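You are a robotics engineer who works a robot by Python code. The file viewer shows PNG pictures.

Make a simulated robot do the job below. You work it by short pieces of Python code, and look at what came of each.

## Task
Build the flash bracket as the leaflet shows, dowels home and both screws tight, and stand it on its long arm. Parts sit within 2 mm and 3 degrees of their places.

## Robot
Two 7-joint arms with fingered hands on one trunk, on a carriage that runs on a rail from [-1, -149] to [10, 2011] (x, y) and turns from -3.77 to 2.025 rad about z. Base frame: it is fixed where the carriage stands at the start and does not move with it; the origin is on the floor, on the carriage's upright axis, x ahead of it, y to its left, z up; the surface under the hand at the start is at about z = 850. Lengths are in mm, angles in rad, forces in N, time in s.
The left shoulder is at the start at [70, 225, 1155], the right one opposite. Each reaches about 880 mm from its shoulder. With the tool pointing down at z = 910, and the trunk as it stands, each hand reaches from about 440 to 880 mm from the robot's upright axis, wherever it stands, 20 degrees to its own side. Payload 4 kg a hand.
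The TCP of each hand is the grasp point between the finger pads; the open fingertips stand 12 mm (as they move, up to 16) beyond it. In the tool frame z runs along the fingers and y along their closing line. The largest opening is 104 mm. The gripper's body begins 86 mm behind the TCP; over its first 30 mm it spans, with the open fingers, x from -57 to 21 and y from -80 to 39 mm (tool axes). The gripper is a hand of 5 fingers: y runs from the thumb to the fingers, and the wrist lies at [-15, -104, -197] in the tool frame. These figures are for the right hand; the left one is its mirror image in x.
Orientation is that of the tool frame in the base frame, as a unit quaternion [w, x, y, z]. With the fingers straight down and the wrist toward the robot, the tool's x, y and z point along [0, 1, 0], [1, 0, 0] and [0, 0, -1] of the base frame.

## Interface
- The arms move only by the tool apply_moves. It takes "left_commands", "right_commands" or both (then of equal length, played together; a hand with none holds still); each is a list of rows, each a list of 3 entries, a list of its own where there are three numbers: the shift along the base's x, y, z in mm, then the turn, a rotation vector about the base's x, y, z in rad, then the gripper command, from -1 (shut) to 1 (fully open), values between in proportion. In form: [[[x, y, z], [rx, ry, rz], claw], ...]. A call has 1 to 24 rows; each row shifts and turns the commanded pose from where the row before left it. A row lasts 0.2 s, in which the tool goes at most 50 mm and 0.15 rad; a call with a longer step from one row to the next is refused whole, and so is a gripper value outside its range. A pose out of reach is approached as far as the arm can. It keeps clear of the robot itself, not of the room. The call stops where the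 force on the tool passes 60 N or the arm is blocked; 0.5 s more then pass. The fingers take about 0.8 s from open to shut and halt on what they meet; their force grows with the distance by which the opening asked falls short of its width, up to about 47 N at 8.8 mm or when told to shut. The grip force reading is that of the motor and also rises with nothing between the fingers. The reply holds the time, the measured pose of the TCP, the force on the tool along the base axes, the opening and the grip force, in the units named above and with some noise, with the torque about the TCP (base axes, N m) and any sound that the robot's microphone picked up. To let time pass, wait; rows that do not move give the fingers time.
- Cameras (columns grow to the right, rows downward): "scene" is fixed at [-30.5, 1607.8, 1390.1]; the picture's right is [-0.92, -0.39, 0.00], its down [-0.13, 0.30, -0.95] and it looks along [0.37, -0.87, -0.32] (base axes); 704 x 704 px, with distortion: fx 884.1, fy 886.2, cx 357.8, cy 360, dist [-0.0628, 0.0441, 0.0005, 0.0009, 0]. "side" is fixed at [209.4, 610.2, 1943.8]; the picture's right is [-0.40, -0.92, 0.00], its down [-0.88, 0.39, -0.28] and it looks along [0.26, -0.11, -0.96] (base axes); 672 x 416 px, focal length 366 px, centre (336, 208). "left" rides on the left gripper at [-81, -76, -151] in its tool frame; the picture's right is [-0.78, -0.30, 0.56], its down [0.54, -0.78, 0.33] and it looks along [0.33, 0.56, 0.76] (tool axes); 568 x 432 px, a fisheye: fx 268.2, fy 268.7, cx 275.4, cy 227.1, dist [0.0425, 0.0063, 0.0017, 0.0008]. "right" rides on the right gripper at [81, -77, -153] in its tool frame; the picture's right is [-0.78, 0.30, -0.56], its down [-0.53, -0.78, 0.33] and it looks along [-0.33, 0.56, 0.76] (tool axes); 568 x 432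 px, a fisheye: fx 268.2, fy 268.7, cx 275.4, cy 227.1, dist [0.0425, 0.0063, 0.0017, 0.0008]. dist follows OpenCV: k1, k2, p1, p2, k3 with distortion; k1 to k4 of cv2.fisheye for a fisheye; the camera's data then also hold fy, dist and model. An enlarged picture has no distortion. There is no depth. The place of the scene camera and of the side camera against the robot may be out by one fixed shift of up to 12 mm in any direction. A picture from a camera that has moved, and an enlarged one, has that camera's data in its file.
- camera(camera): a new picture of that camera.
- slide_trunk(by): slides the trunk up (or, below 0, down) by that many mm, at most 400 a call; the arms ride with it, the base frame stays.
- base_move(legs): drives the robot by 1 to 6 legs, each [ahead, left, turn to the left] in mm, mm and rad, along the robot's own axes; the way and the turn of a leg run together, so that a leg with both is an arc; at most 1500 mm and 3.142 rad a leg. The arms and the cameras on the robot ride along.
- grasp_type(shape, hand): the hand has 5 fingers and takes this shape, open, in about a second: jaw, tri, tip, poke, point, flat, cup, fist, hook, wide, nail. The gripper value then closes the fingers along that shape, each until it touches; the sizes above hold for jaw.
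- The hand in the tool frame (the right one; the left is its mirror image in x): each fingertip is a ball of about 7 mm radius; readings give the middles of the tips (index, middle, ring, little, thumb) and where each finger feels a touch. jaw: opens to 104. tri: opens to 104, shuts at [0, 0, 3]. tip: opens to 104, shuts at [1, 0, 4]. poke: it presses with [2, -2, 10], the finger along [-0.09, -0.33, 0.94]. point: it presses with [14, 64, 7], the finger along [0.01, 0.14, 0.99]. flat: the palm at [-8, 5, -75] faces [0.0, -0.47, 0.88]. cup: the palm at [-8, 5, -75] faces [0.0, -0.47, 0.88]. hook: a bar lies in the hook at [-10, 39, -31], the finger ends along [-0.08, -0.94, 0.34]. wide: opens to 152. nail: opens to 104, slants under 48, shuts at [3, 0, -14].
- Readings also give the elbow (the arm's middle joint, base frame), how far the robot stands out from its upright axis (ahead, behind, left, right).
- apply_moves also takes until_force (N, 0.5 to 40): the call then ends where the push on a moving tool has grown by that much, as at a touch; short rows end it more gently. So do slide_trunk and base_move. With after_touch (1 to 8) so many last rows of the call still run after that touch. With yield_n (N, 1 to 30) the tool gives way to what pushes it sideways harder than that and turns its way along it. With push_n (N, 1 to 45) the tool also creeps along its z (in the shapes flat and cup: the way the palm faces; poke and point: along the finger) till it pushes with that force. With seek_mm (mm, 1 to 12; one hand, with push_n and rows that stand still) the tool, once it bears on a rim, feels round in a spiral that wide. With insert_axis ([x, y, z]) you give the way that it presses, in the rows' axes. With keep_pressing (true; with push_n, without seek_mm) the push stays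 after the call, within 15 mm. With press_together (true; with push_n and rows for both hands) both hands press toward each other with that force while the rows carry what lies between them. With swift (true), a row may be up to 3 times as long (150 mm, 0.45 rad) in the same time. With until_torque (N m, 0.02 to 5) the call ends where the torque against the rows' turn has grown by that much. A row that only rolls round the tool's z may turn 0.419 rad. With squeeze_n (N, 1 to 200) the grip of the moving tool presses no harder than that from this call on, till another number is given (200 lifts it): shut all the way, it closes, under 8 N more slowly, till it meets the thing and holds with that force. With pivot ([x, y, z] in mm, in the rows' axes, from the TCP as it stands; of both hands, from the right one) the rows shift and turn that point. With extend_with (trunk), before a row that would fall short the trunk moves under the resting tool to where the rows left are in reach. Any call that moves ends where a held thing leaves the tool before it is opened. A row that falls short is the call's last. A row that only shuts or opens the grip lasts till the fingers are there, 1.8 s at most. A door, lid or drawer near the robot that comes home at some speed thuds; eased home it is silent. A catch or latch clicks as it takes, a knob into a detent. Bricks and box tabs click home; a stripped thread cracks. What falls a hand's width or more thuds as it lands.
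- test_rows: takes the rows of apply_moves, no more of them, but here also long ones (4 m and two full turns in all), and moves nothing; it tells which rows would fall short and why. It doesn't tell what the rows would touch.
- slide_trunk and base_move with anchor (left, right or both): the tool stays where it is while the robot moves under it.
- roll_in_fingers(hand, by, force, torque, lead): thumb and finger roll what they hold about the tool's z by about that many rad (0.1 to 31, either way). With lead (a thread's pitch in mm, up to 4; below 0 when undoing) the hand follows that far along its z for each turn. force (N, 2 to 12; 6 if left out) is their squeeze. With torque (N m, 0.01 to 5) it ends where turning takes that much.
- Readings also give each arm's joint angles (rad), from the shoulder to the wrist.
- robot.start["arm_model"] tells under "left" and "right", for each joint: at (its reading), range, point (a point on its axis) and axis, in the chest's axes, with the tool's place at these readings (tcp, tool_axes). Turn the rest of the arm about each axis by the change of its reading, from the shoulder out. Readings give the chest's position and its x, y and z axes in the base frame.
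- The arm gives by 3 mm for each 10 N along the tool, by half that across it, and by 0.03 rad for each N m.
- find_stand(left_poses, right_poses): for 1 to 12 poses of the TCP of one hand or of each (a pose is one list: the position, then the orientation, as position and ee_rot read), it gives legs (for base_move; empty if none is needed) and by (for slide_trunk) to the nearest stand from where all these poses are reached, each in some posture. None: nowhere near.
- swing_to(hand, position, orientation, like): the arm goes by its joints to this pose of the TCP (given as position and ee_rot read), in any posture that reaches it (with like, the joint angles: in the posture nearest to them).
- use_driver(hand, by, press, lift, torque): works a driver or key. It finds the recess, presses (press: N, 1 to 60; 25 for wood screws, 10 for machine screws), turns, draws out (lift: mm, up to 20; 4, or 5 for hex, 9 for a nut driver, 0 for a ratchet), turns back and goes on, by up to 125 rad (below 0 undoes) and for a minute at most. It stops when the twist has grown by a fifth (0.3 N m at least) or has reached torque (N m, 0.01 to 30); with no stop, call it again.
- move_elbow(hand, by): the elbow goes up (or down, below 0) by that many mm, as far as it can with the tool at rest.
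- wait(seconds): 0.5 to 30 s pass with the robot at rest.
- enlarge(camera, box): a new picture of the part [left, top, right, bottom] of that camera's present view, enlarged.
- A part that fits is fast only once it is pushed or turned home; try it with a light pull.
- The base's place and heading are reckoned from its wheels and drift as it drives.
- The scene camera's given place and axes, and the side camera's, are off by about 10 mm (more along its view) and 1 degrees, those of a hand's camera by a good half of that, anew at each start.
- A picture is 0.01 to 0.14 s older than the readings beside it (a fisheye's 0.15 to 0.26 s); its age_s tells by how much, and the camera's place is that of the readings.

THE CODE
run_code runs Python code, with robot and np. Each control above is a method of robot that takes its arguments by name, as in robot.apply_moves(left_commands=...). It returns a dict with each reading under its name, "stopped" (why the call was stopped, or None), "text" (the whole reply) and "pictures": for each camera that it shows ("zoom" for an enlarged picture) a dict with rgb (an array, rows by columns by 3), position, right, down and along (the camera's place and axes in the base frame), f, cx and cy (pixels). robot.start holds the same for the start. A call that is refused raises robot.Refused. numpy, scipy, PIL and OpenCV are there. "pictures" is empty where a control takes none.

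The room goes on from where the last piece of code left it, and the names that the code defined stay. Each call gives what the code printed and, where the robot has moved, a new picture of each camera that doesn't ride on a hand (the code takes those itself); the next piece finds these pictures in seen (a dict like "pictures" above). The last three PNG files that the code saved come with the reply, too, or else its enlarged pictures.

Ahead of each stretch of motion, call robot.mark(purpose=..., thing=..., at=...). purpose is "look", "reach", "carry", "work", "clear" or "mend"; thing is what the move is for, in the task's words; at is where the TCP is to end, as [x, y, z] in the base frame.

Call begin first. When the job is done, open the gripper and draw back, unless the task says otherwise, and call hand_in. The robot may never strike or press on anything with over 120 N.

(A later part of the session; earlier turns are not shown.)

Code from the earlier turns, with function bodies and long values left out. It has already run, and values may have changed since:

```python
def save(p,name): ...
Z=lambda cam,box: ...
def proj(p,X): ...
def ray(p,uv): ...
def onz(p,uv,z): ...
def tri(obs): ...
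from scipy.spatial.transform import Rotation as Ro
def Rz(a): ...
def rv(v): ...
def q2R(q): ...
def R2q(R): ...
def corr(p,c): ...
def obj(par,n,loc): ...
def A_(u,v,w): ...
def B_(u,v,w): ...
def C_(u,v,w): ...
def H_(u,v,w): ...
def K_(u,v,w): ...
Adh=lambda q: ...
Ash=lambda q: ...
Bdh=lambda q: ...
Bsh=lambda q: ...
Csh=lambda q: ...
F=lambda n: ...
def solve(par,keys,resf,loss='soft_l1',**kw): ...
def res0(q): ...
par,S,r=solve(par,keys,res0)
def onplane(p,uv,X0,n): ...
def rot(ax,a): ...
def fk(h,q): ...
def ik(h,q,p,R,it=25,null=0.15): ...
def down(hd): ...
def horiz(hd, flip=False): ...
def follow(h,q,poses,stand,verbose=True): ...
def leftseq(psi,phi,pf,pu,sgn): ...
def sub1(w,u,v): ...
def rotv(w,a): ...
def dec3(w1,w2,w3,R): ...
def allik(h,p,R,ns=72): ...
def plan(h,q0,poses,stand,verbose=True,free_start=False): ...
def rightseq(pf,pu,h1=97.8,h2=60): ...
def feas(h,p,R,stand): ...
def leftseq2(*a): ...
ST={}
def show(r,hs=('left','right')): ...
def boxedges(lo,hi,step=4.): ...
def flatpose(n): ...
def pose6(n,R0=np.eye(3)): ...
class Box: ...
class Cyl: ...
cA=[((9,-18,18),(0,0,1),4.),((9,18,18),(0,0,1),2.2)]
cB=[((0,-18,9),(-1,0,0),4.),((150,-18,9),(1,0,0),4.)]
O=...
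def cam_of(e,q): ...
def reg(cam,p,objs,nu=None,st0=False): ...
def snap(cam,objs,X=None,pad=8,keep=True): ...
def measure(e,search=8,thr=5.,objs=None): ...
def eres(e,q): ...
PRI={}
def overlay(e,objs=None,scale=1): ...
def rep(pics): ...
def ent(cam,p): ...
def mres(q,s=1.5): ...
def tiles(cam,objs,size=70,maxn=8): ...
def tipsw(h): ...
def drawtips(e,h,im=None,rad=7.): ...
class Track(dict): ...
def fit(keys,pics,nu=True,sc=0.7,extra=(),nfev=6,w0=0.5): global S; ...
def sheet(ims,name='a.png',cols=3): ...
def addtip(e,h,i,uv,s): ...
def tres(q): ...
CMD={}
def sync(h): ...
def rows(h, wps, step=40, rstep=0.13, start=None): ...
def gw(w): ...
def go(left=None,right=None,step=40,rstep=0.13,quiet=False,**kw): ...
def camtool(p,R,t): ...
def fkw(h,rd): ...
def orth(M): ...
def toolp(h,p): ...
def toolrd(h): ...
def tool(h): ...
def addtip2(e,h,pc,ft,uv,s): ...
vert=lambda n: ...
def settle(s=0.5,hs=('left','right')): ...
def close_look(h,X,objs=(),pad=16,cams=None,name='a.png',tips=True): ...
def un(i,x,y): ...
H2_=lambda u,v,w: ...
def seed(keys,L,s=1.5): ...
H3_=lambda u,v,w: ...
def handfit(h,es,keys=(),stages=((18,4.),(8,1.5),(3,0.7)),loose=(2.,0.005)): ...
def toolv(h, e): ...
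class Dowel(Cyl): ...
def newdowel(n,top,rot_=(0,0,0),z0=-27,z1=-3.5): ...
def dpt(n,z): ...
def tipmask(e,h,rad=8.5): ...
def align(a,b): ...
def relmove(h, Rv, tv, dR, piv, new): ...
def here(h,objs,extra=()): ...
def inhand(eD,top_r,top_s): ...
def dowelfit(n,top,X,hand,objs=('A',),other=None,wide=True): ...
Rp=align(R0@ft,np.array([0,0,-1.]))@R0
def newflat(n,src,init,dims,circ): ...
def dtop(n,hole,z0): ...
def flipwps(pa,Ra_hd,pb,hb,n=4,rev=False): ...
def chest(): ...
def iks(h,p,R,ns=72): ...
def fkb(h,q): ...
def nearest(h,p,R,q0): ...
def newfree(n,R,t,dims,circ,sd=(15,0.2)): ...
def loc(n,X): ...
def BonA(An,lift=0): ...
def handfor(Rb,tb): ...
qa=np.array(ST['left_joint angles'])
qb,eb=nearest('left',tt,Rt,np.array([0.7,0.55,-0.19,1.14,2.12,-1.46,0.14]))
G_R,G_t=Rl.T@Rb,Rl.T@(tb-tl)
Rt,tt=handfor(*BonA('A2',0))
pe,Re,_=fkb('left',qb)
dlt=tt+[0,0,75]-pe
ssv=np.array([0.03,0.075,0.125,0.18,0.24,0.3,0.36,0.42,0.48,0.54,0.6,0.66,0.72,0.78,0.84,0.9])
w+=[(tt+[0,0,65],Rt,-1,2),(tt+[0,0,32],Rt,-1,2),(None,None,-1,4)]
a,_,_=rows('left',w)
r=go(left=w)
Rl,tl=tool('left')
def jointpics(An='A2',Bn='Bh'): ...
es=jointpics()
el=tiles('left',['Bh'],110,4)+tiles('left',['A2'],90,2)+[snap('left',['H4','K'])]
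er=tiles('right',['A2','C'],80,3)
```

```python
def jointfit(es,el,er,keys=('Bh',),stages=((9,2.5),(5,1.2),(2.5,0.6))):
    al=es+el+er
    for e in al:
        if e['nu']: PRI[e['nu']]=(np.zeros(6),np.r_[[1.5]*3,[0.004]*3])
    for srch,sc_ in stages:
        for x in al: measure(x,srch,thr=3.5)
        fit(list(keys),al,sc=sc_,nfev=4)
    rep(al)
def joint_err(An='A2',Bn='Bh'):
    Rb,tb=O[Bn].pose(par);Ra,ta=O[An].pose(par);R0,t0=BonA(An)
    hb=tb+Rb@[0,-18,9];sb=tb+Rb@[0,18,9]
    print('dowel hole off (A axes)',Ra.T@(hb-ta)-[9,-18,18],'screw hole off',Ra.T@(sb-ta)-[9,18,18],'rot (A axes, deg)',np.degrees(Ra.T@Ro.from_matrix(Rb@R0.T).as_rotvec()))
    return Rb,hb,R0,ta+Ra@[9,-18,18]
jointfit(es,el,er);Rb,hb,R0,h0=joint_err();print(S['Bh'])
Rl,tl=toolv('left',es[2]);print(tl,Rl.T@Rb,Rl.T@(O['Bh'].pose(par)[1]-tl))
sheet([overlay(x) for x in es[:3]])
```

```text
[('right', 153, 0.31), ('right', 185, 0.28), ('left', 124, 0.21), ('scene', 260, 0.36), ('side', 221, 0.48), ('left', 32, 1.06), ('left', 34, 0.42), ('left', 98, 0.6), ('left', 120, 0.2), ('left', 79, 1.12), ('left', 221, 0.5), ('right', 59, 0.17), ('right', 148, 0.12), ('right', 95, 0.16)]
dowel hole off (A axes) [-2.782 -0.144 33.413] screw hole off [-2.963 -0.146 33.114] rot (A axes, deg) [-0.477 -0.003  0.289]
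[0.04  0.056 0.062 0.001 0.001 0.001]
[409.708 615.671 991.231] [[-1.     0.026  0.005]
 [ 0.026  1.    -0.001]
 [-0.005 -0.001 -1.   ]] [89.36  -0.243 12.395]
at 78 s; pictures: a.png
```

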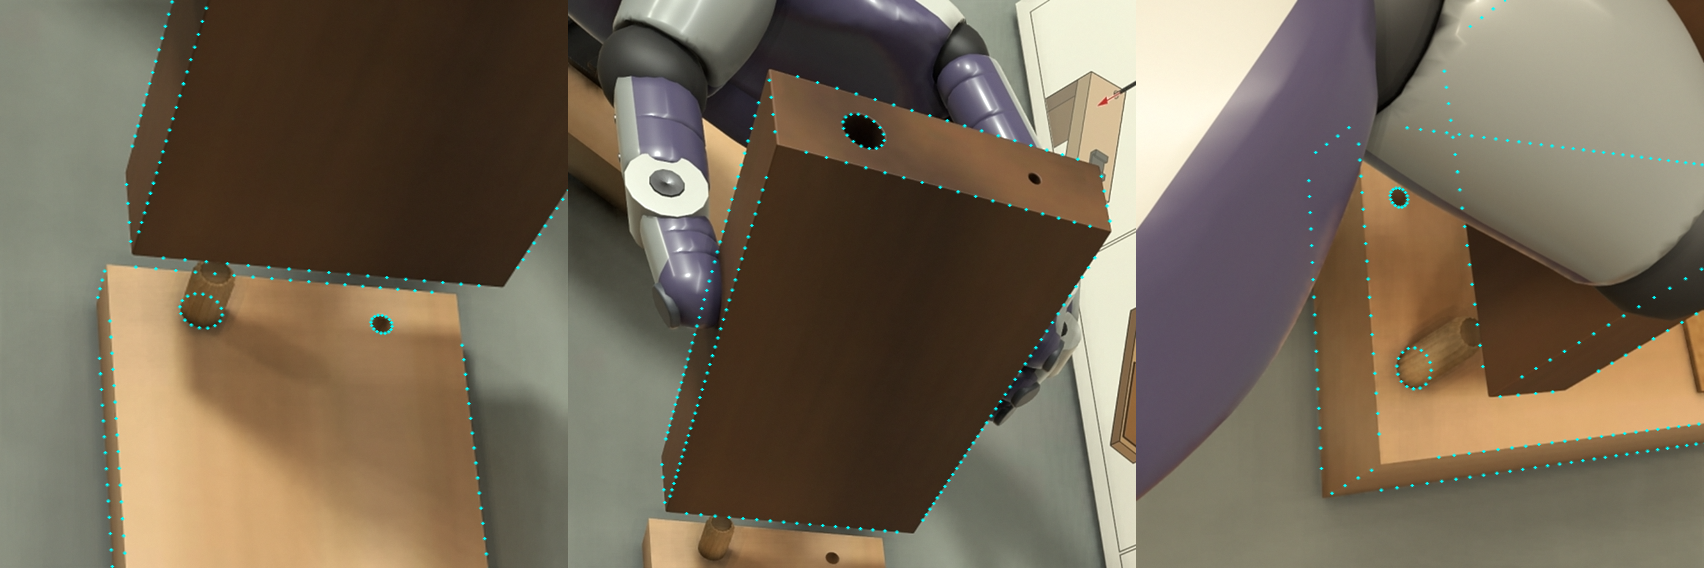

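```python
def Bcheck(An='A2',keys=('Bh',),name='a.png',seedmove=None):
    global es,el,er
    es=jointpics(An);el=tiles('left',['Bh'],110,3)+[snap('left',['K'])];er=tiles('right',[An,'C'],80,3)
    jointfit(es,el,er,keys);out=joint_err(An);sheet([overlay(x) for x in es[:3]],name);return out
def shiftfree(n,dR,piv,new,dims,circ):
    Rb,tb=O[n].pose(par);newfree(n,dR@Rb,new+dR@(tb-piv),dims,circ)
dR=R0@Rb.T;new=h0+[0,0,20.5];p1,R1_=relmove('left',Rl,tl,dR,hb,new);shiftfree('Bh',dR,hb,new,(150,70,18),cB)
r=go(left=[(p1,R1_,-1,3),(None,None,-1,4)])
Rb,hb,R0,h0=Bcheck();Rl,tl=toolv('left',es[2])
```

```text
t 79.2 stopped: None
left [410.4 613.5 977.9] y [0.995 0.097 0.025] z [ 0.097 -0.995 -0.006] F [0.0, -0.8, -0.9] T [-0.01, 0.01, -0.02] w 54.2 g 34.8 q [0.756, 0.543, -0.349, 0.974, 2.204, -1.44, 0.051] elb [31.9, 606.8, 953.1]
left_mean force: [-0.18, -0.35, -1.4] | left_touch: [[-6.6, 36.3, 3.9], [10.5, 36.5, 4.1], [27.1, 34.9, 0.4], -, [-0.6, -34.3, 3.8]] | right_mean force: [-0.16, 0.43, -0.08] | left joints allow a turn about the tool's z of: [0.698, -1.745]
left off cmd [2.126 0.779 1.885] [ 0.002 -0.004  0.006]
[('right', 142, 0.31), ('right', 183, 0.31), ('left', 114, 0.28), ('scene', 258, 0.32), ('side', 225, 0.49), ('left', 34, 1.23), ('left', 37, 0.88), ('left', 95, 0.59), ('left', 86, 0.08), ('right', 57, 0.14), ('right', 131, 0.09), ('right', 95, 0.18)]
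dowel hole off (A axes) [ 0.536  0.559 20.922] screw hole off [ 0.547  0.559 20.942] rot (A axes, deg) [ 0.031 -0.163 -0.018]
at 79 s; pictures: scene, side, a.png
```

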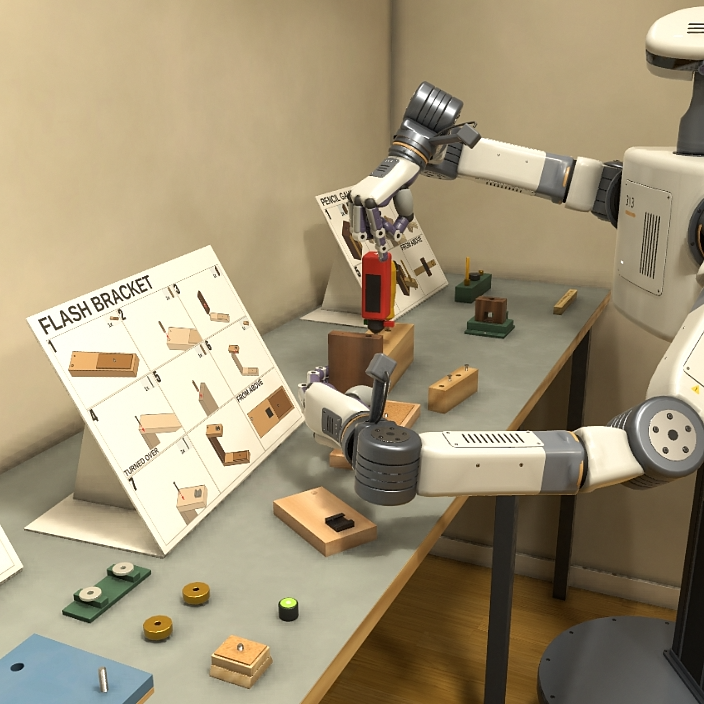

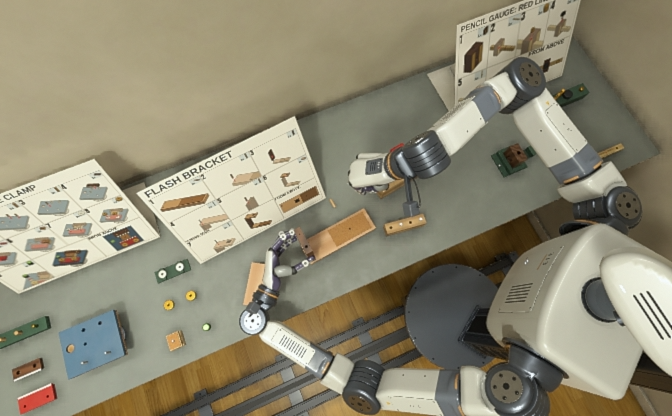

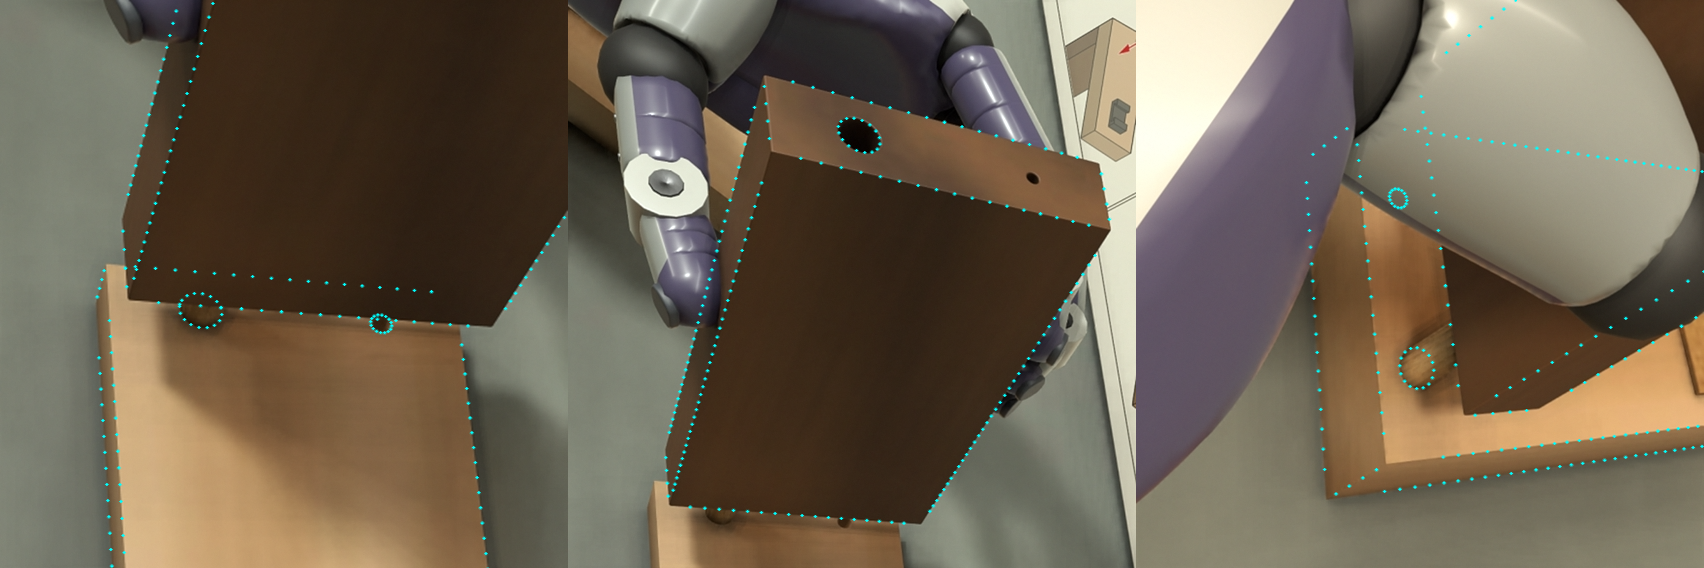

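```python
robot.mark(purpose='work',thing='upright',at=list(map(float,tl-[0,0,21])))
d=(h0-hb)*[0.8,0.8,0];p0=CMD['left'][1]+d;z0=tl[2];CL0=(CMD['left'][0].copy(),p0.copy())
r=go(left=[(p0-[0,0,1.5],None,-1,1),(p0-[0,0,18],None,-1,10),(None,None,-1,3)],until_force=12)
print(r['left_fingertips'])
dz=ST['left_position'][2]-977.9;shiftfree('Bh',np.eye(3),hb,hb+d+[0,0,dz+1],(150,70,18),cB)
newflat('A3','A2',par['A2'],(220,70,18),cA)
Rb,hb,R0,h0=Bcheck('A3',('Bh','A3'));Rl,tl=toolv('left',es[2]);print(par['A3'],par['A2'])
```

```text
t 82.2 stopped: None
left [410.5 612.9 966.2] y [0.995 0.096 0.038] z [ 0.096 -0.995 -0.002] F [2.7, 1.1, 9.1] T [0.01, -0.04, -0.06] w 54.2 g 35.0 q [0.754, 0.538, -0.37, 0.935, 2.227, -1.445, 0.003] elb [30.2, 604.9, 950.1]
left_mean force: [2.41, 1.49, 9.94] | left_touch: [[-7.6, 37.0, 4.1], [10.8, 35.8, 4.4], [25.1, 34.5, 0.3], -, [-1.9, -34.0, 2.9]] | right_mean force: [0.07, -0.18, 0.18] | left joints allow a turn about the tool's z of: [0.698, -1.745]
left off cmd [-0.521  0.956  8.397] [-0.001 -0.013  0.008]
[[-7.1, 39.5, 4.4], [9.6, 40.6, 3.8], [26.9, 40.8, 0.4], [42.6, 35.9, -11.6], [-1.8, -37.7, 2.8]]
[('right', 128, 0.4), ('right', 186, 0.33), ('left', 112, 0.12), ('scene', 252, 0.34), ('side', 210, 0.28), ('left', 32, 1.24), ('left', 36, 0.34), ('left', 96, 0.63), ('left', 90, 0.06), ('right', 47, 0.55), ('right', 110, 0.09), ('right', 95, 0.09)]
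dowel hole off (A axes) [-0.106  0.119 11.267] screw hole off [-0.074  0.119 11.308] rot (A axes, deg) [ 0.066  0.088 -0.05 ]
[410.855 618.946  -1.474] [410.858 619.022  -1.473]
at 82 s; pictures: scene, side, a.png
```

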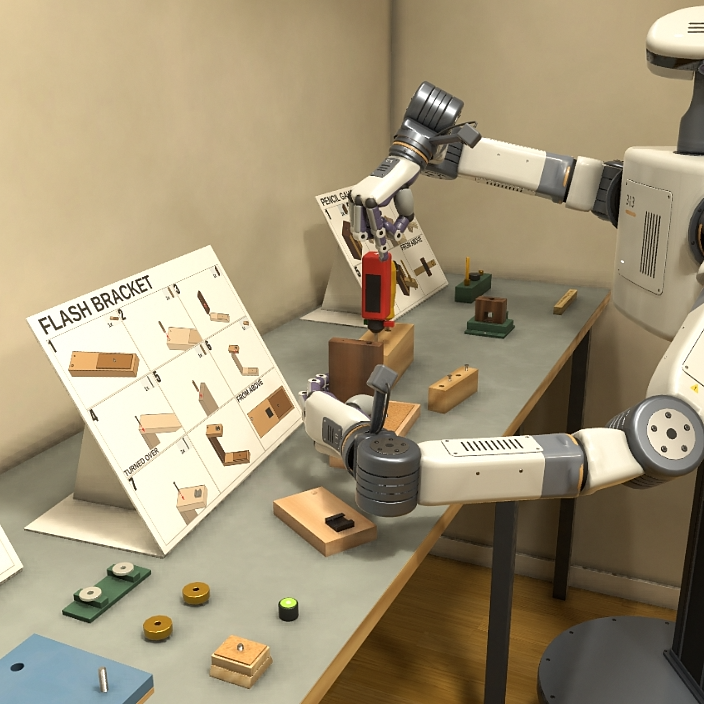

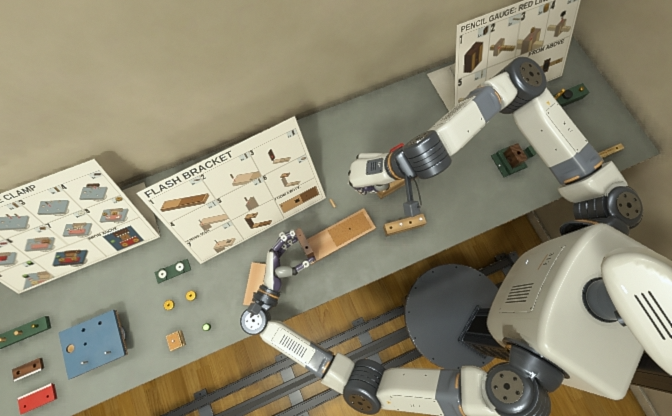

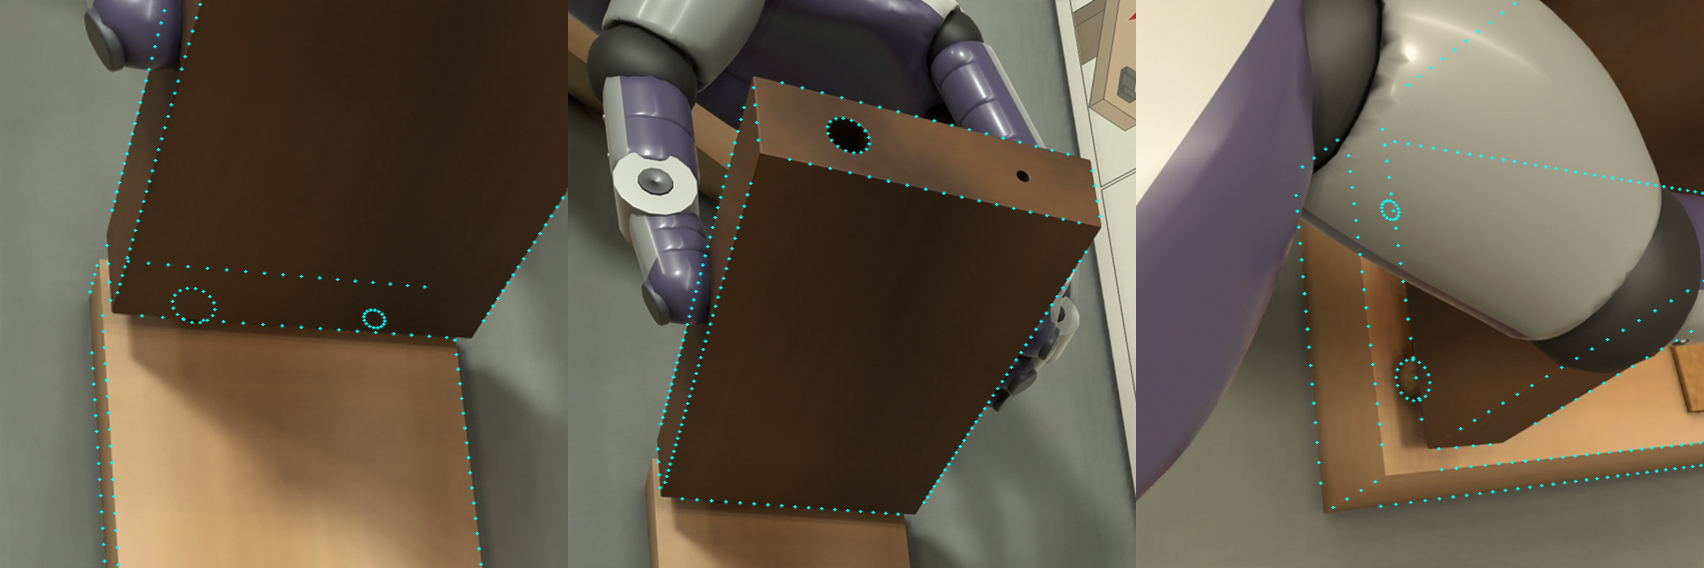

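```python
p0=CMD['left'][1];zr=ST['left_position'][2]
r=go(left=[(p0-[0,0,26],None,-1,13),(None,None,-1,3)],until_force=20)
print(r['left_fingertips'])
dz=ST['left_position'][2]-zr;shiftfree('Bh',np.eye(3),hb,hb+[0,0,max(dz+2,-11.3)],(150,70,18),cB)
Rb,hb,R0,h0=Bcheck('A3',('Bh','A3'));Rl,tl=toolv('left',es[2]);print(par['A3'],tl)
```

```text
t 85.6 stopped: None
left [408.4 612.6 943.7] y [0.994 0.097 0.045] z [ 0.097 -0.995  0.003] F [0.0, -0.6, 15.7] T [-0.03, -0.07, -0.01] w 53.9 g 34.5 q [0.75, 0.511, -0.367, 0.862, 2.218, -1.473, -0.065] elb [39.7, 600.3, 948.9]
left_mean force: [1.45, -0.58, 16.26] | left_touch: [[-8.6, 37.1, 3.7], [10.0, 36.2, 4.3], [26.1, 36.7, 0.0], -, [-5.8, -33.1, 3.0]] | right_mean force: [-0.14, 0.16, -0.08] | left joints allow a turn about the tool's z of: [0.524, -1.745]
left off cmd [ 0.654  0.656 11.894] [-0.003 -0.021  0.008]
[[-7.9, 41.2, 3.5], [9.9, 40.3, 3.9], [25.9, 39.9, -0.5], [42.6, 35.9, -11.6], [-7.0, -36.7, 2.6]]
[('right', 133, 0.24), ('right', 134, 0.32), ('left', 105, 0.25), ('scene', 217, 0.31), ('side', 203, 0.27), ('left', 26, 0.46), ('left', 26, 0.9), ('left', 39, 0.52), ('left', 91, 0.19), ('right', 53, 1.02), ('right', 104, 0.1), ('right', 95, 0.12)]
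dowel hole off (A axes) [-0.444  0.09   0.874] screw hole off [-0.381  0.09   0.769] rot (A axes, deg) [-0.166  0.05  -0.1  ]
[410.716 618.743  -1.473] [408.908 612.142 945.361]
at 86 s; pictures: scene, side, a.png
```

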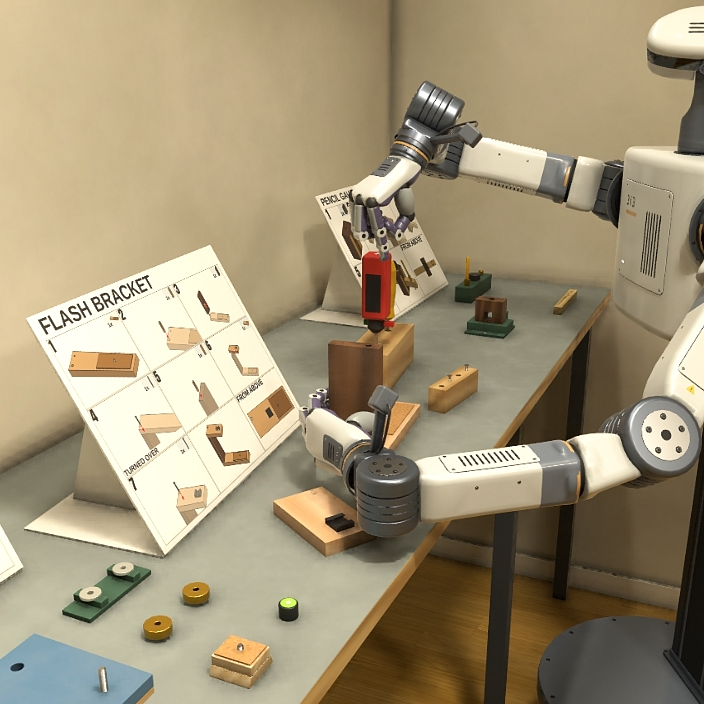

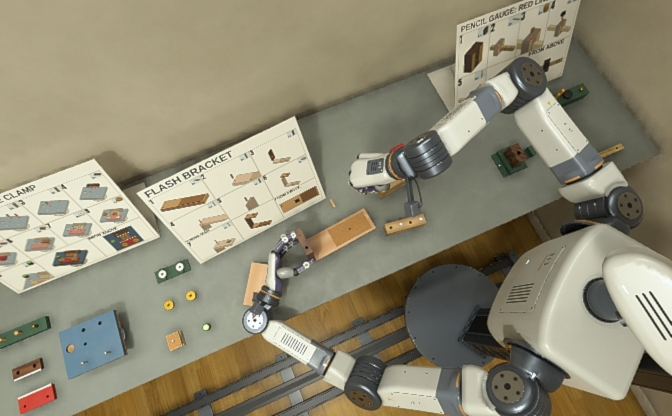

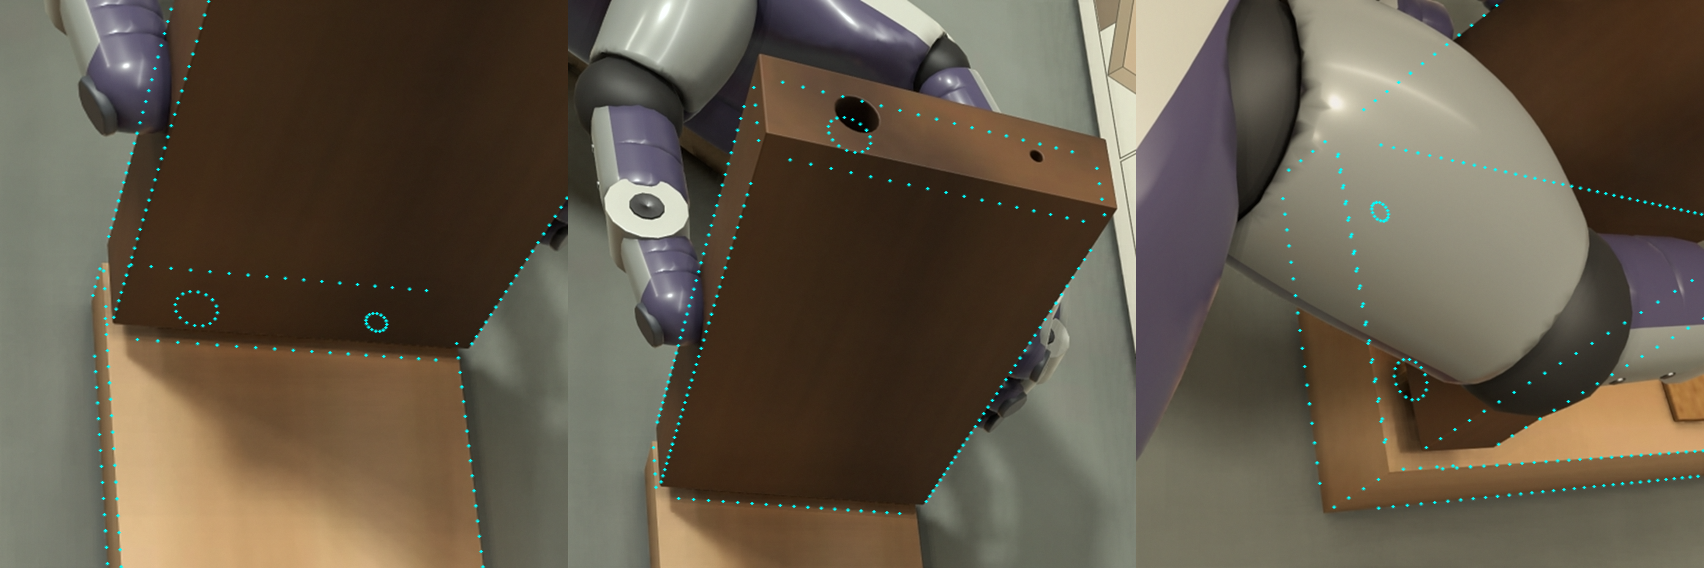

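```python
shiftfree('Bh',np.eye(3),hb,hb+[0,0,6.5],(150,70,18),cB);jointfit(es,el,er,('Bh','A3'));Rb,hb,R0,h0=joint_err('A3');Rl,tl=toolv('left',es[2]);Rr,tr_=toolv('right',es[0])
print('B in hand',Rl.T@(O['Bh'].pose(par)[1]-tl))
Pp=O['Bh'].pose(par)[1]+Rb@[150,-7,9];print(Pp)
CMD['right']=(Rr,tr_)
tp=Pp+[0,0,6.5+4]-Rp@np.array([2.3,0.3,3.5])
robot.mark(purpose='work',thing='upright',at=list(map(float,tp-[0,0,12])))
r=go(left=[(CMD['left'][1]+[0,0,8],None,-1,4)],right=[(tp+[8,-30,35],Rp,None,4),(tp+[0,0,12],Rp,None,2),(tp,Rp,None,2),(None,None,None,3)])
e=snap('scene',['Bh'],Pp[None],pad=35);e2_=snap('right',['Bh'],Pp[None],pad=45);e3_=snap('left',['Bh'],Pp[None],pad=45);sheet([overlay(e),overlay(e2_),overlay(e3_)])
```

```text
[('right', 125, 0.25), ('right', 180, 0.4), ('left', 99, 0.24), ('scene', 263, 0.3), ('side', 209, 0.29), ('left', 25, 0.33), ('left', 23, 1.02), ('left', 44, 0.54), ('left', 91, 0.11), ('right', 53, 0.95), ('right', 104, 0.11), ('right', 95, 0.18)]
dowel hole off (A axes) [-0.235  0.089  7.914] screw hole off [-0.187  0.089  7.792] rot (A axes, deg) [-0.194  0.032 -0.076]
B in hand [68.686 -0.478 11.195]
[ 405.188  609.481 1026.426]
t 88.7 stopped: None
left [407.7 612.4 946.7] y [0.995 0.097 0.027] z [ 0.097 -0.995 -0.004] F [0.0, -0.3, 6.6] T [-0.04, 0.1, -0.01] w 54.0 g 35.2 q [0.745, 0.52, -0.367, 0.885, 2.213, -1.464, -0.038] elb [32.7, 599.9, 949.6]
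right [ 409.8  610.4 1037.9] y [0.555 0.765 0.328] z [ 0.112  0.322 -0.94 ] F [-0.9, -0.1, -0.3] T [0.02, 0.01, 0.0] w 0.2 g 0.0 q [1.611, 0.014, -1.52, 1.457, -2.407, 1.117, -1.869] elb [457.2, 162.1, 1168.3]
left_mean force: [0.29, -0.85, 6.71] | left_touch: [[-7.9, 37.0, 4.4], [10.3, 37.2, 3.2], [26.6, 36.0, -0.1], -, [-2.6, -33.1, 3.2]] | right_mean force: [0.14, -0.17, -0.06] | left joints allow a turn about the tool's z of: [0.524, -1.745] | right joints allow a turn about the tool's z of: [1.047, -0.698]
left off cmd [ 0.718 -0.165  6.688] [-0.002 -0.006  0.009]
right off cmd [ 2.528  1.703 -1.665] [-0.002  0.005 -0.002]
sheet scale 0.8522727272727273
at 89 s; pictures: scene, side, a.png
```

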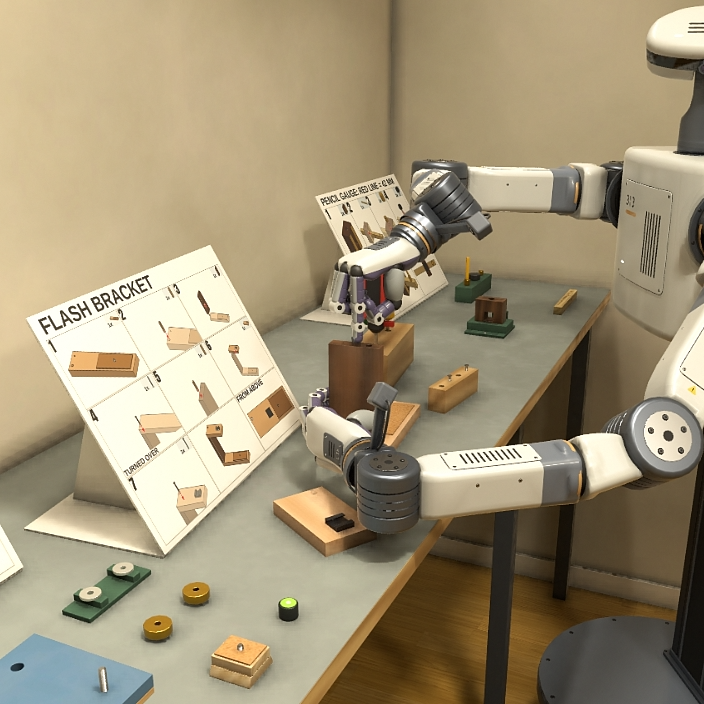

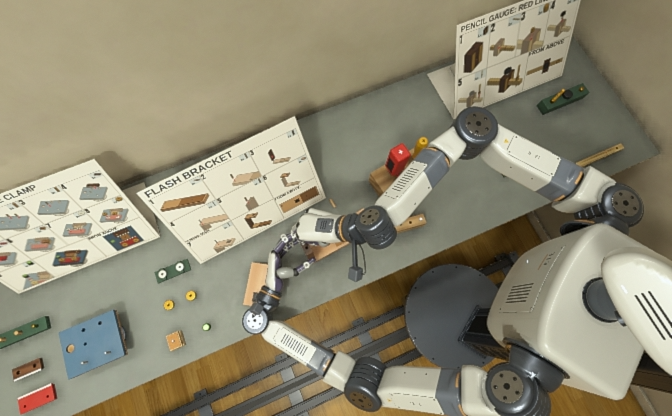

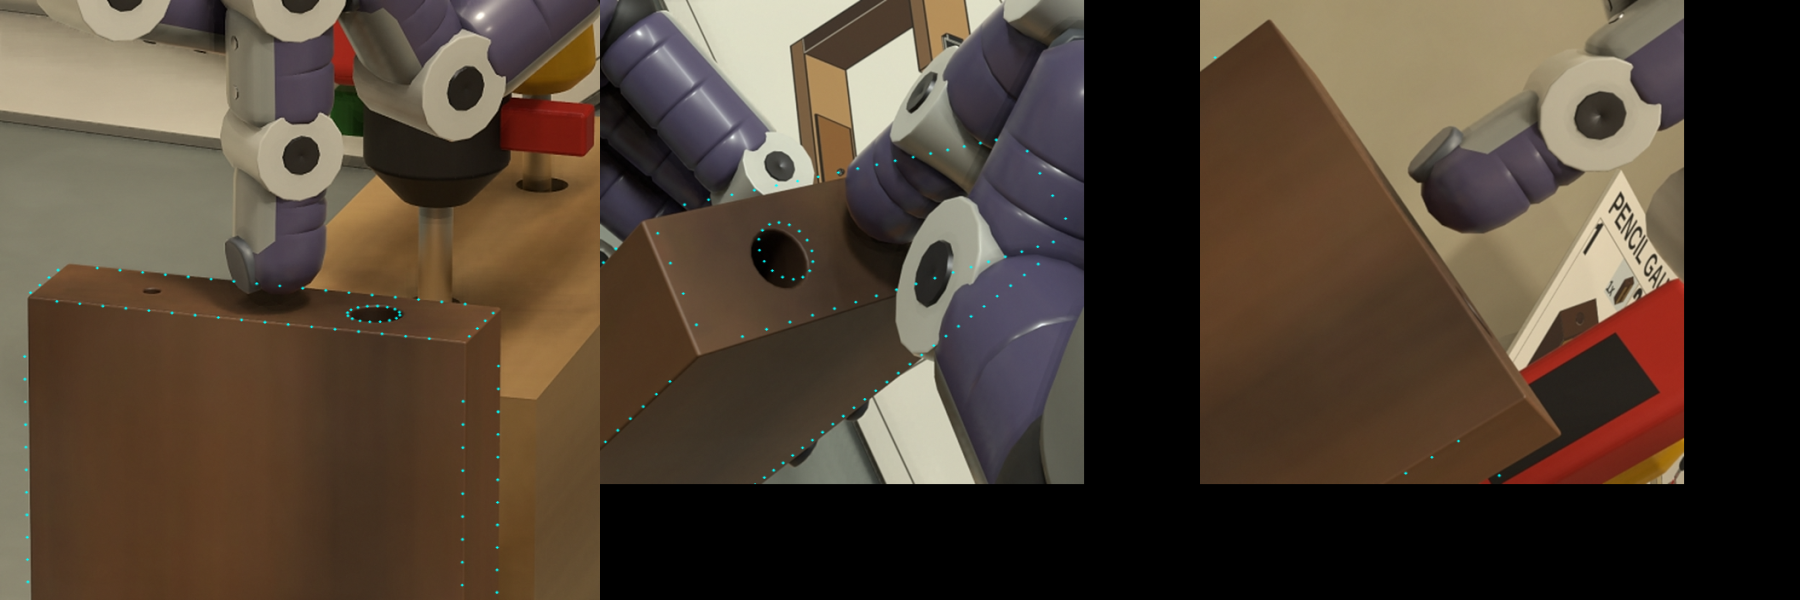

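```python
p0=CMD['right'][1]+[-2,-2.5,0]
r=go(right=[(p0+[0,0,-1],None,None,1),(p0+[-1,-2,-40],None,None,16),(None,None,None,2)],until_force=35)
r=settle()
shiftfree('Bh',np.eye(3),hb,hb-[0,0,7.9],(150,70,18),cB)
Rb,hb,R0,h0=Bcheck('A3',('Bh','A3'));Rl,tl=toolv('left',es[2]);print(par['A3'],tl)
```

```text
t 92.3 stopped: stopped in row 16 (right hand): the force on the tool changed by as much as was asked; the commanded pose now lies on the row's line, as far along as the tool got
right [ 405.   605.6 1028.4] y [0.551 0.76  0.343] z [ 0.118  0.336 -0.934] F [-0.3, -0.6, 3.5] T [0.02, -0.01, -0.01] w 0.2 g 0.0 q [1.593, 0.026, -1.529, 1.492, -2.449, 1.119, -1.834] elb [460.9, 157.6, 1159.2]
left_touch: [[-6.2, 37.1, 3.4], [9.5, 37.3, 4.4], [26.8, 36.6, 0.3], -, [-0.6, -33.4, 3.0]] | right_touch: [[-0.9, -0.3, 9.1], -, -, -, -] | right joints allow a turn about the tool's z of: [1.222, -0.698] | stopped in row 16 (right hand): the force on the tool changed by as much as was asked; the commanded pose now lies on the row's line, as far along as the tool got
right off cmd [ 2.774  3.376 28.183] [ 0.017 -0.002 -0.002]
t 92.8 stopped: None
left [407.9 612.6 939.9] y [0.995 0.096 0.022] z [ 0.096 -0.995 -0.007] F [-0.2, -2.9, 0.4] T [-0.06, -0.05, -0.08] w 53.9 g 34.9 q [0.75, 0.52, -0.37, 0.881, 2.208, -1.466, -0.04] elb [34.3, 600.0, 944.7]
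right [ 405.4  605.3 1027.9] y [0.553 0.765 0.331] z [ 0.109  0.327 -0.939] F [-0.5, 0.2, 3.0] T [0.03, 0.0, -0.01] w 0.2 g 0.0 q [1.597, 0.023, -1.527, 1.482, -2.428, 1.121, -1.848] elb [459.9, 158.1, 1158.9]
left_mean force: [-0.95, -2.52, 1.2] | left_touch: [[-6.1, 37.0, 3.7], [9.7, 37.0, 4.3], [26.4, 35.8, -0.1], -, [-0.7, -33.4, 3.3]] | right_mean force: [-0.07, 0.0, 3.7] | right_touch: [[0.7, -1.3, 8.2], -, -, -, -]
[('right', 136, 0.33), ('right', 159, 0.22), ('left', 86, 0.28), ('scene', 270, 0.3), ('side', 116, 0.64), ('left', 20, 0.27), ('left', 10, 0.87), ('left', 14, 0.08), ('left', 87, 0.15), ('right', 42, 1.2), ('right', 10, 1.27), ('right', 74, 0.44)]
dowel hole off (A axes) [ 0.211 -0.067  0.883] screw hole off [-0.052 -0.068  0.761] rot (A axes, deg) [-0.192 -0.304  0.419]
[411.031 618.934  -1.477] [409.474 611.661 941.254]
at 93 s; pictures: scene, side, a.png
```

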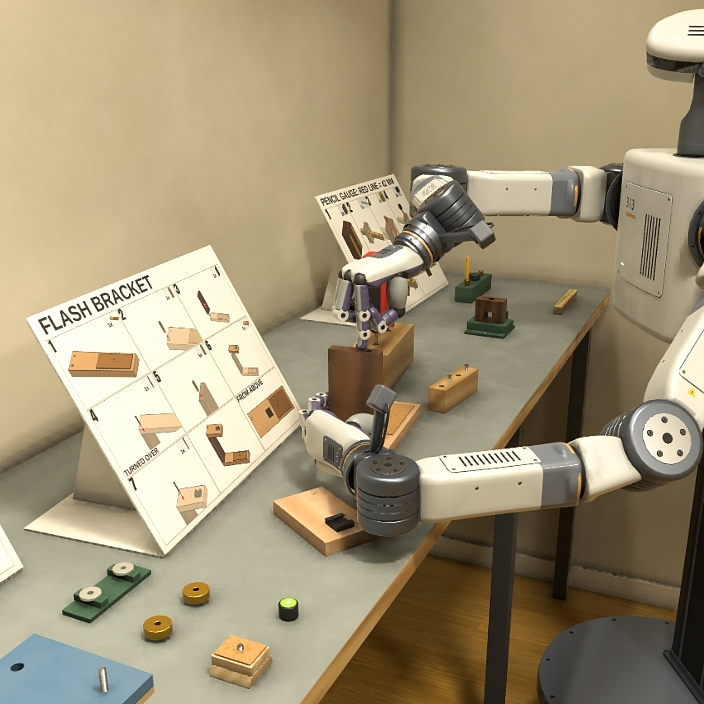

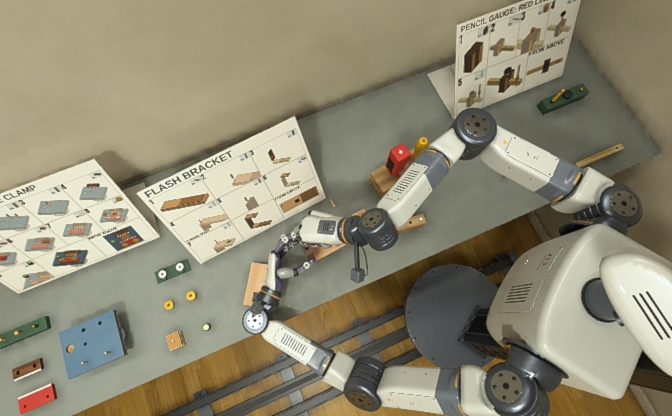

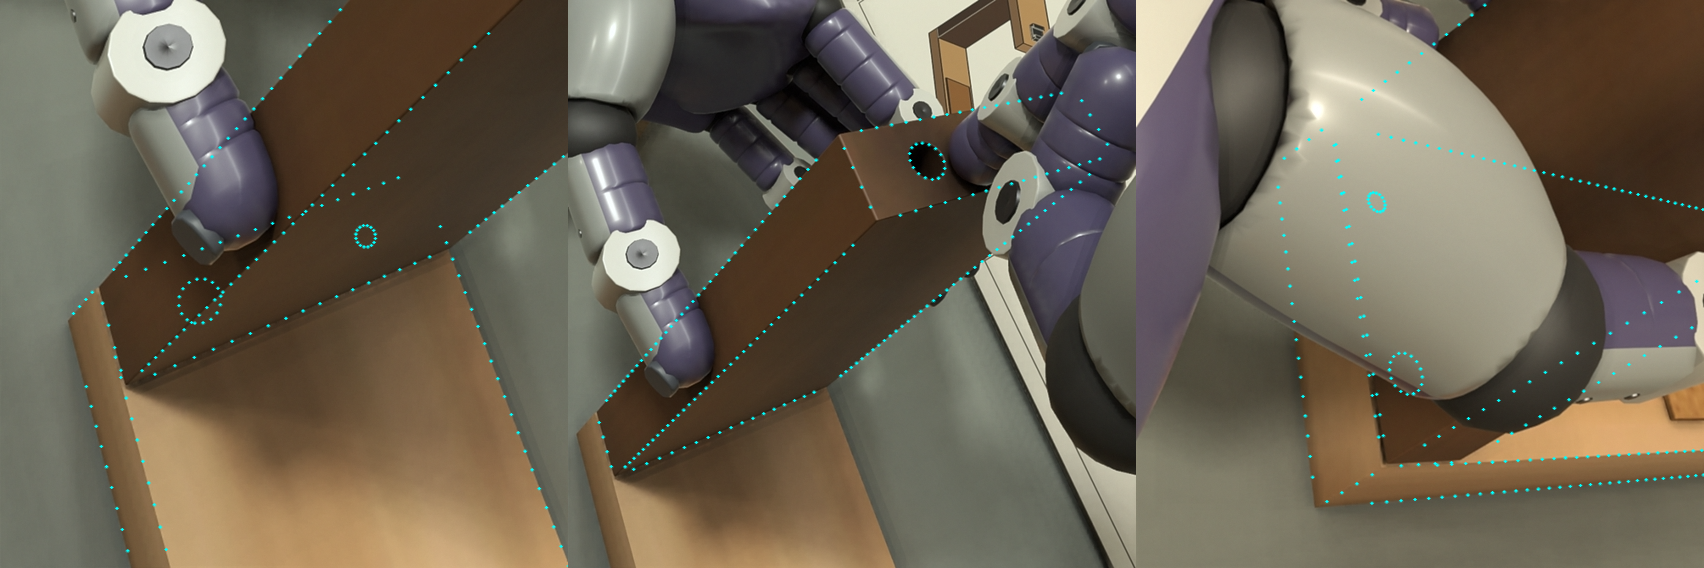

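```python
Xc=obj(par,'A3',[[0,-35,18],[18,-35,18]])
z1_=snap('left',['A3','Bh'],Xc,pad=14);z2_=snap('right',['A3','Bh'],Xc,pad=14)
br=lambda im:np.clip(255*(im/255.)**0.6,0,255).astype(np.uint8)
sheet([br(z1_['p']['rgb']),br(z2_['p']['rgb']),overlay(es[3])])
print(O['Bh'].pose(par)[1],par['zt'])
```

```text
sheet scale 0.8522727272727273
[412.716 600.933 869.42 ] [850.551]
at 93 s; pictures: a.png
```

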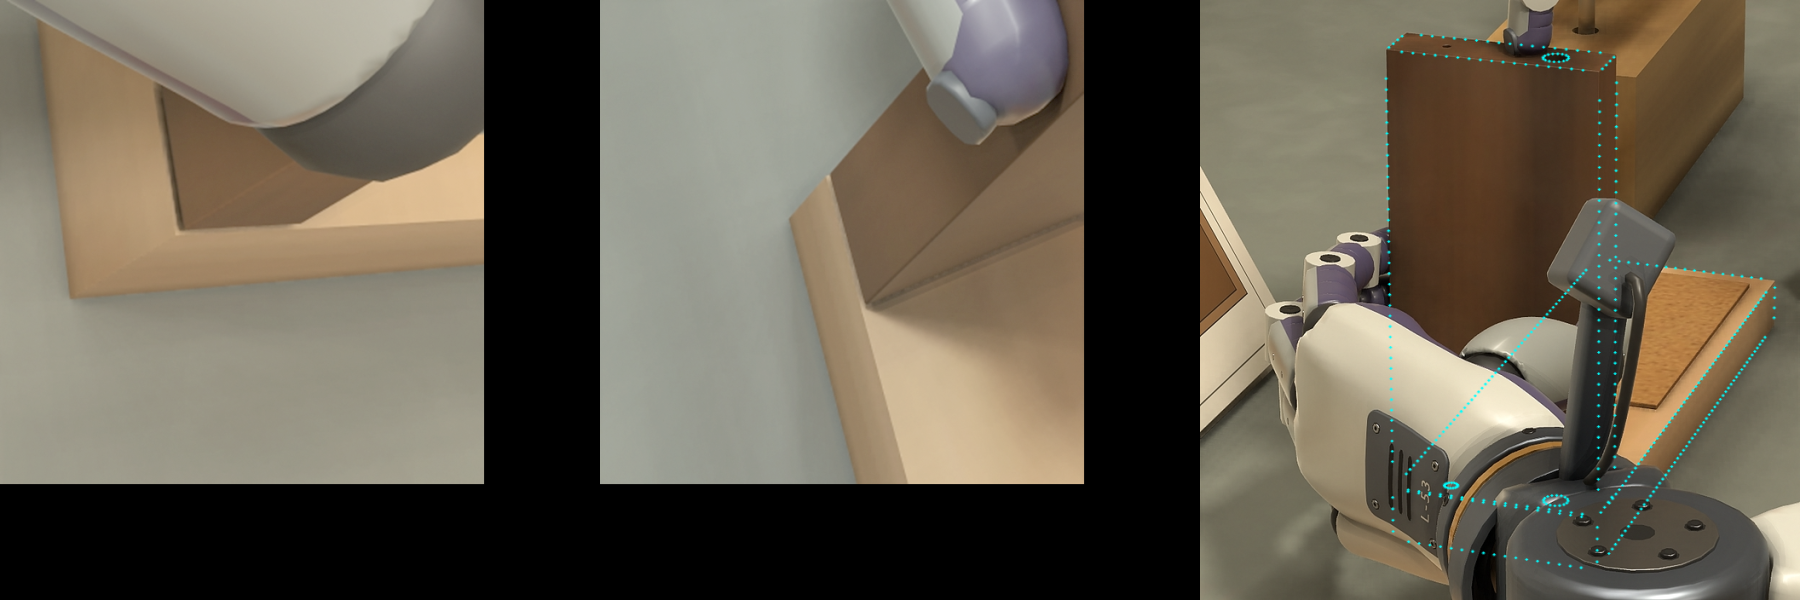

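```python
r=go(right=[(None,None,None,10)],push_n=44)
print(r['text'])
r=settle()
Rb,hb,R0,h0=Bcheck('A3',('Bh','A3'));Rl,tl=toolv('left',es[2]);print(par['A3'],tl,O['Bh'].pose(par)[1])
z1_=snap('left',['A3','Bh'],Xc,pad=14);z2_=snap('right',['A3','Bh'],Xc,pad=14)
sheet([br(z1_['p']['rgb']),br(z2_['p']['rgb'])],'b.png')
```

```text
t 95.1 stopped: None
right [ 403.7  603.3 1026.4] y [0.548 0.753 0.364] z [ 0.128  0.355 -0.926] F [-1.1, -5.4, 45.0] T [0.15, -0.24, 0.02] w 0.2 g 0.0 q [1.583, 0.03, -1.539, 1.503, -2.485, 1.108, -1.813] elb [464.5, 157.8, 1159.1]
left_mean force: [4.47, 2.74, -3.42] | left_touch: [[-4.6, 38.0, 4.2], [11.2, 37.3, 4.3], [28.3, 37.2, 0.4], -, [-1.8, -32.1, 3.2]] | right_mean force: [-2.19, -4.05, 33.55] | right_touch: [[-2.5, 3.7, 9.9], -, -, -, -] | right joints allow a turn about the tool's z of: [1.222, -0.698]
right off cmd [-2.006 -3.87  -0.688] [ 0.021 -0.012  0.001]
t: 95.1
left_position: [407.3, 612.5, 939.7]
left_ee_rot: [0.527, 0.483, 0.522, -0.465]
left_force: [5.4, 3.7, -5.2]
left_mean force: [4.47, 2.74, -3.42]
left_ft_torque: [0.08, -0.19, -0.04]
left_width: 54.0
left_gripper_force: 34.9
left_shape: jaw
left_fingertips: [[-5.3, 40.0, 4.3], [10.9, 42.3, 5.0], [28.3, 42.5, 0.7], [42.6, 35.9, -11.6], [-1.5, -36.9, 3.1]]
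left_touch: [[-4.6, 38.0, 4.2], [11.2, 37.3, 4.3], [28.3, 37.2, 0.4], -, [-1.8, -32.1, 3.2]]
left_joint angles: [0.756, 0.517, -0.372, 0.864, 2.204, -1.468, -0.049]
left_elbow: [36.8, 600.2, 946.2]
right_position: [403.7, 603.3, 1026.4]
right_ee_rot: [0.008, 0.294, 0.936, 0.192]
right_force: [-1.1, -5.4, 45.0]
right_mean force: [-2.19, -4.05, 33.55]
right_ft_torque: [0.15, -0.24, 0.02]
right_width: 0.2
right_gripper_force: 0.0
right_shape: poke
right_fingertips: [[1.7, 1.6, 4.1], [-9.4, -3.3, -47.1], [-25.8, -7.3, -56.1], [-37.2, -7.4, -61.9], [6.3, -3.2, -41.6]]
right_touch: [[-2.5, 3.7, 9.9], -, -, -, -]
right_joint angles: [1.583, 0.03, -1.539, 1.503, -2.485, 1.108, -1.813]
right_elbow: [464.5, 157.8, 1159.1]
right joints allow a turn about the tool's z of: [1.222, -0.698]
trunk travel left (down, up): [-646.0, 294.0]
robot x, y, heading: [0.1, 116.1, 0.563]
stands out: [1242.0, 369.0, 1848.0, 479.0]
chest position: [-1.9, 116.0, 1150.9]
chest axes: [[0.8456, 0.5338, 0.0044], [-0.5338, 0.8456, 0.0019], [-0.0027, -0.004, 1.0]]
t 95.6 stopped: None
left [406.6 613.7 940.2] y [0.994 0.102 0.027] z [ 0.102 -0.995 -0.013] F [5.8, 3.2, -5.0] T [0.04, -0.26, -0.01] w 53.9 g 34.7 q [0.756, 0.517, -0.37, 0.862, 2.204, -1.47, -0.051] elb [36.8, 600.2, 946.2]
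right [ 402.4  604.2 1024.9] y [0.546 0.755 0.362] z [ 0.127  0.353 -0.927] F [-2.6, -4.9, 42.3] T [0.22, -0.23, -0.03] w 0.2 g 0.1 q [1.583, 0.03, -1.539, 1.504, -2.484, 1.108, -1.813] elb [464.5, 157.8, 1159.1]
left_mean force: [5.64, 4.19, -5.38] | left_touch: [[-5.0, 38.5, 3.5], [10.8, 38.0, 4.0], [27.8, 37.2, 1.3], -, [-1.0, -32.2, 3.1]] | right_mean force: [-2.37, -4.88, 43.55] | right_touch: [[-1.8, 5.4, 10.0], -, -, -, -]
[('right', 133, 0.23), ('right', 161, 0.31), ('left', 84, 0.34), ('scene', 251, 0.35), ('side', 127, 0.82), ('left', 31, 0.4), ('left', 24, 0.26), ('left', 42, 0.21), ('left', 91, 0.17), ('right', 60, 0.72), ('right', 9, 0.75), ('right', 73, 0.22)]
dowel hole off (A axes) [-0.211  0.443 -0.393] screw hole off [-0.54   0.441 -0.538] rot (A axes, deg) [-0.23  -0.29   0.524]
[410.91  619.142  -1.473] [408.235 612.688 941.659] [413.145 601.652 868.131]
at 96 s; pictures: scene, side, a.png, b.png
```

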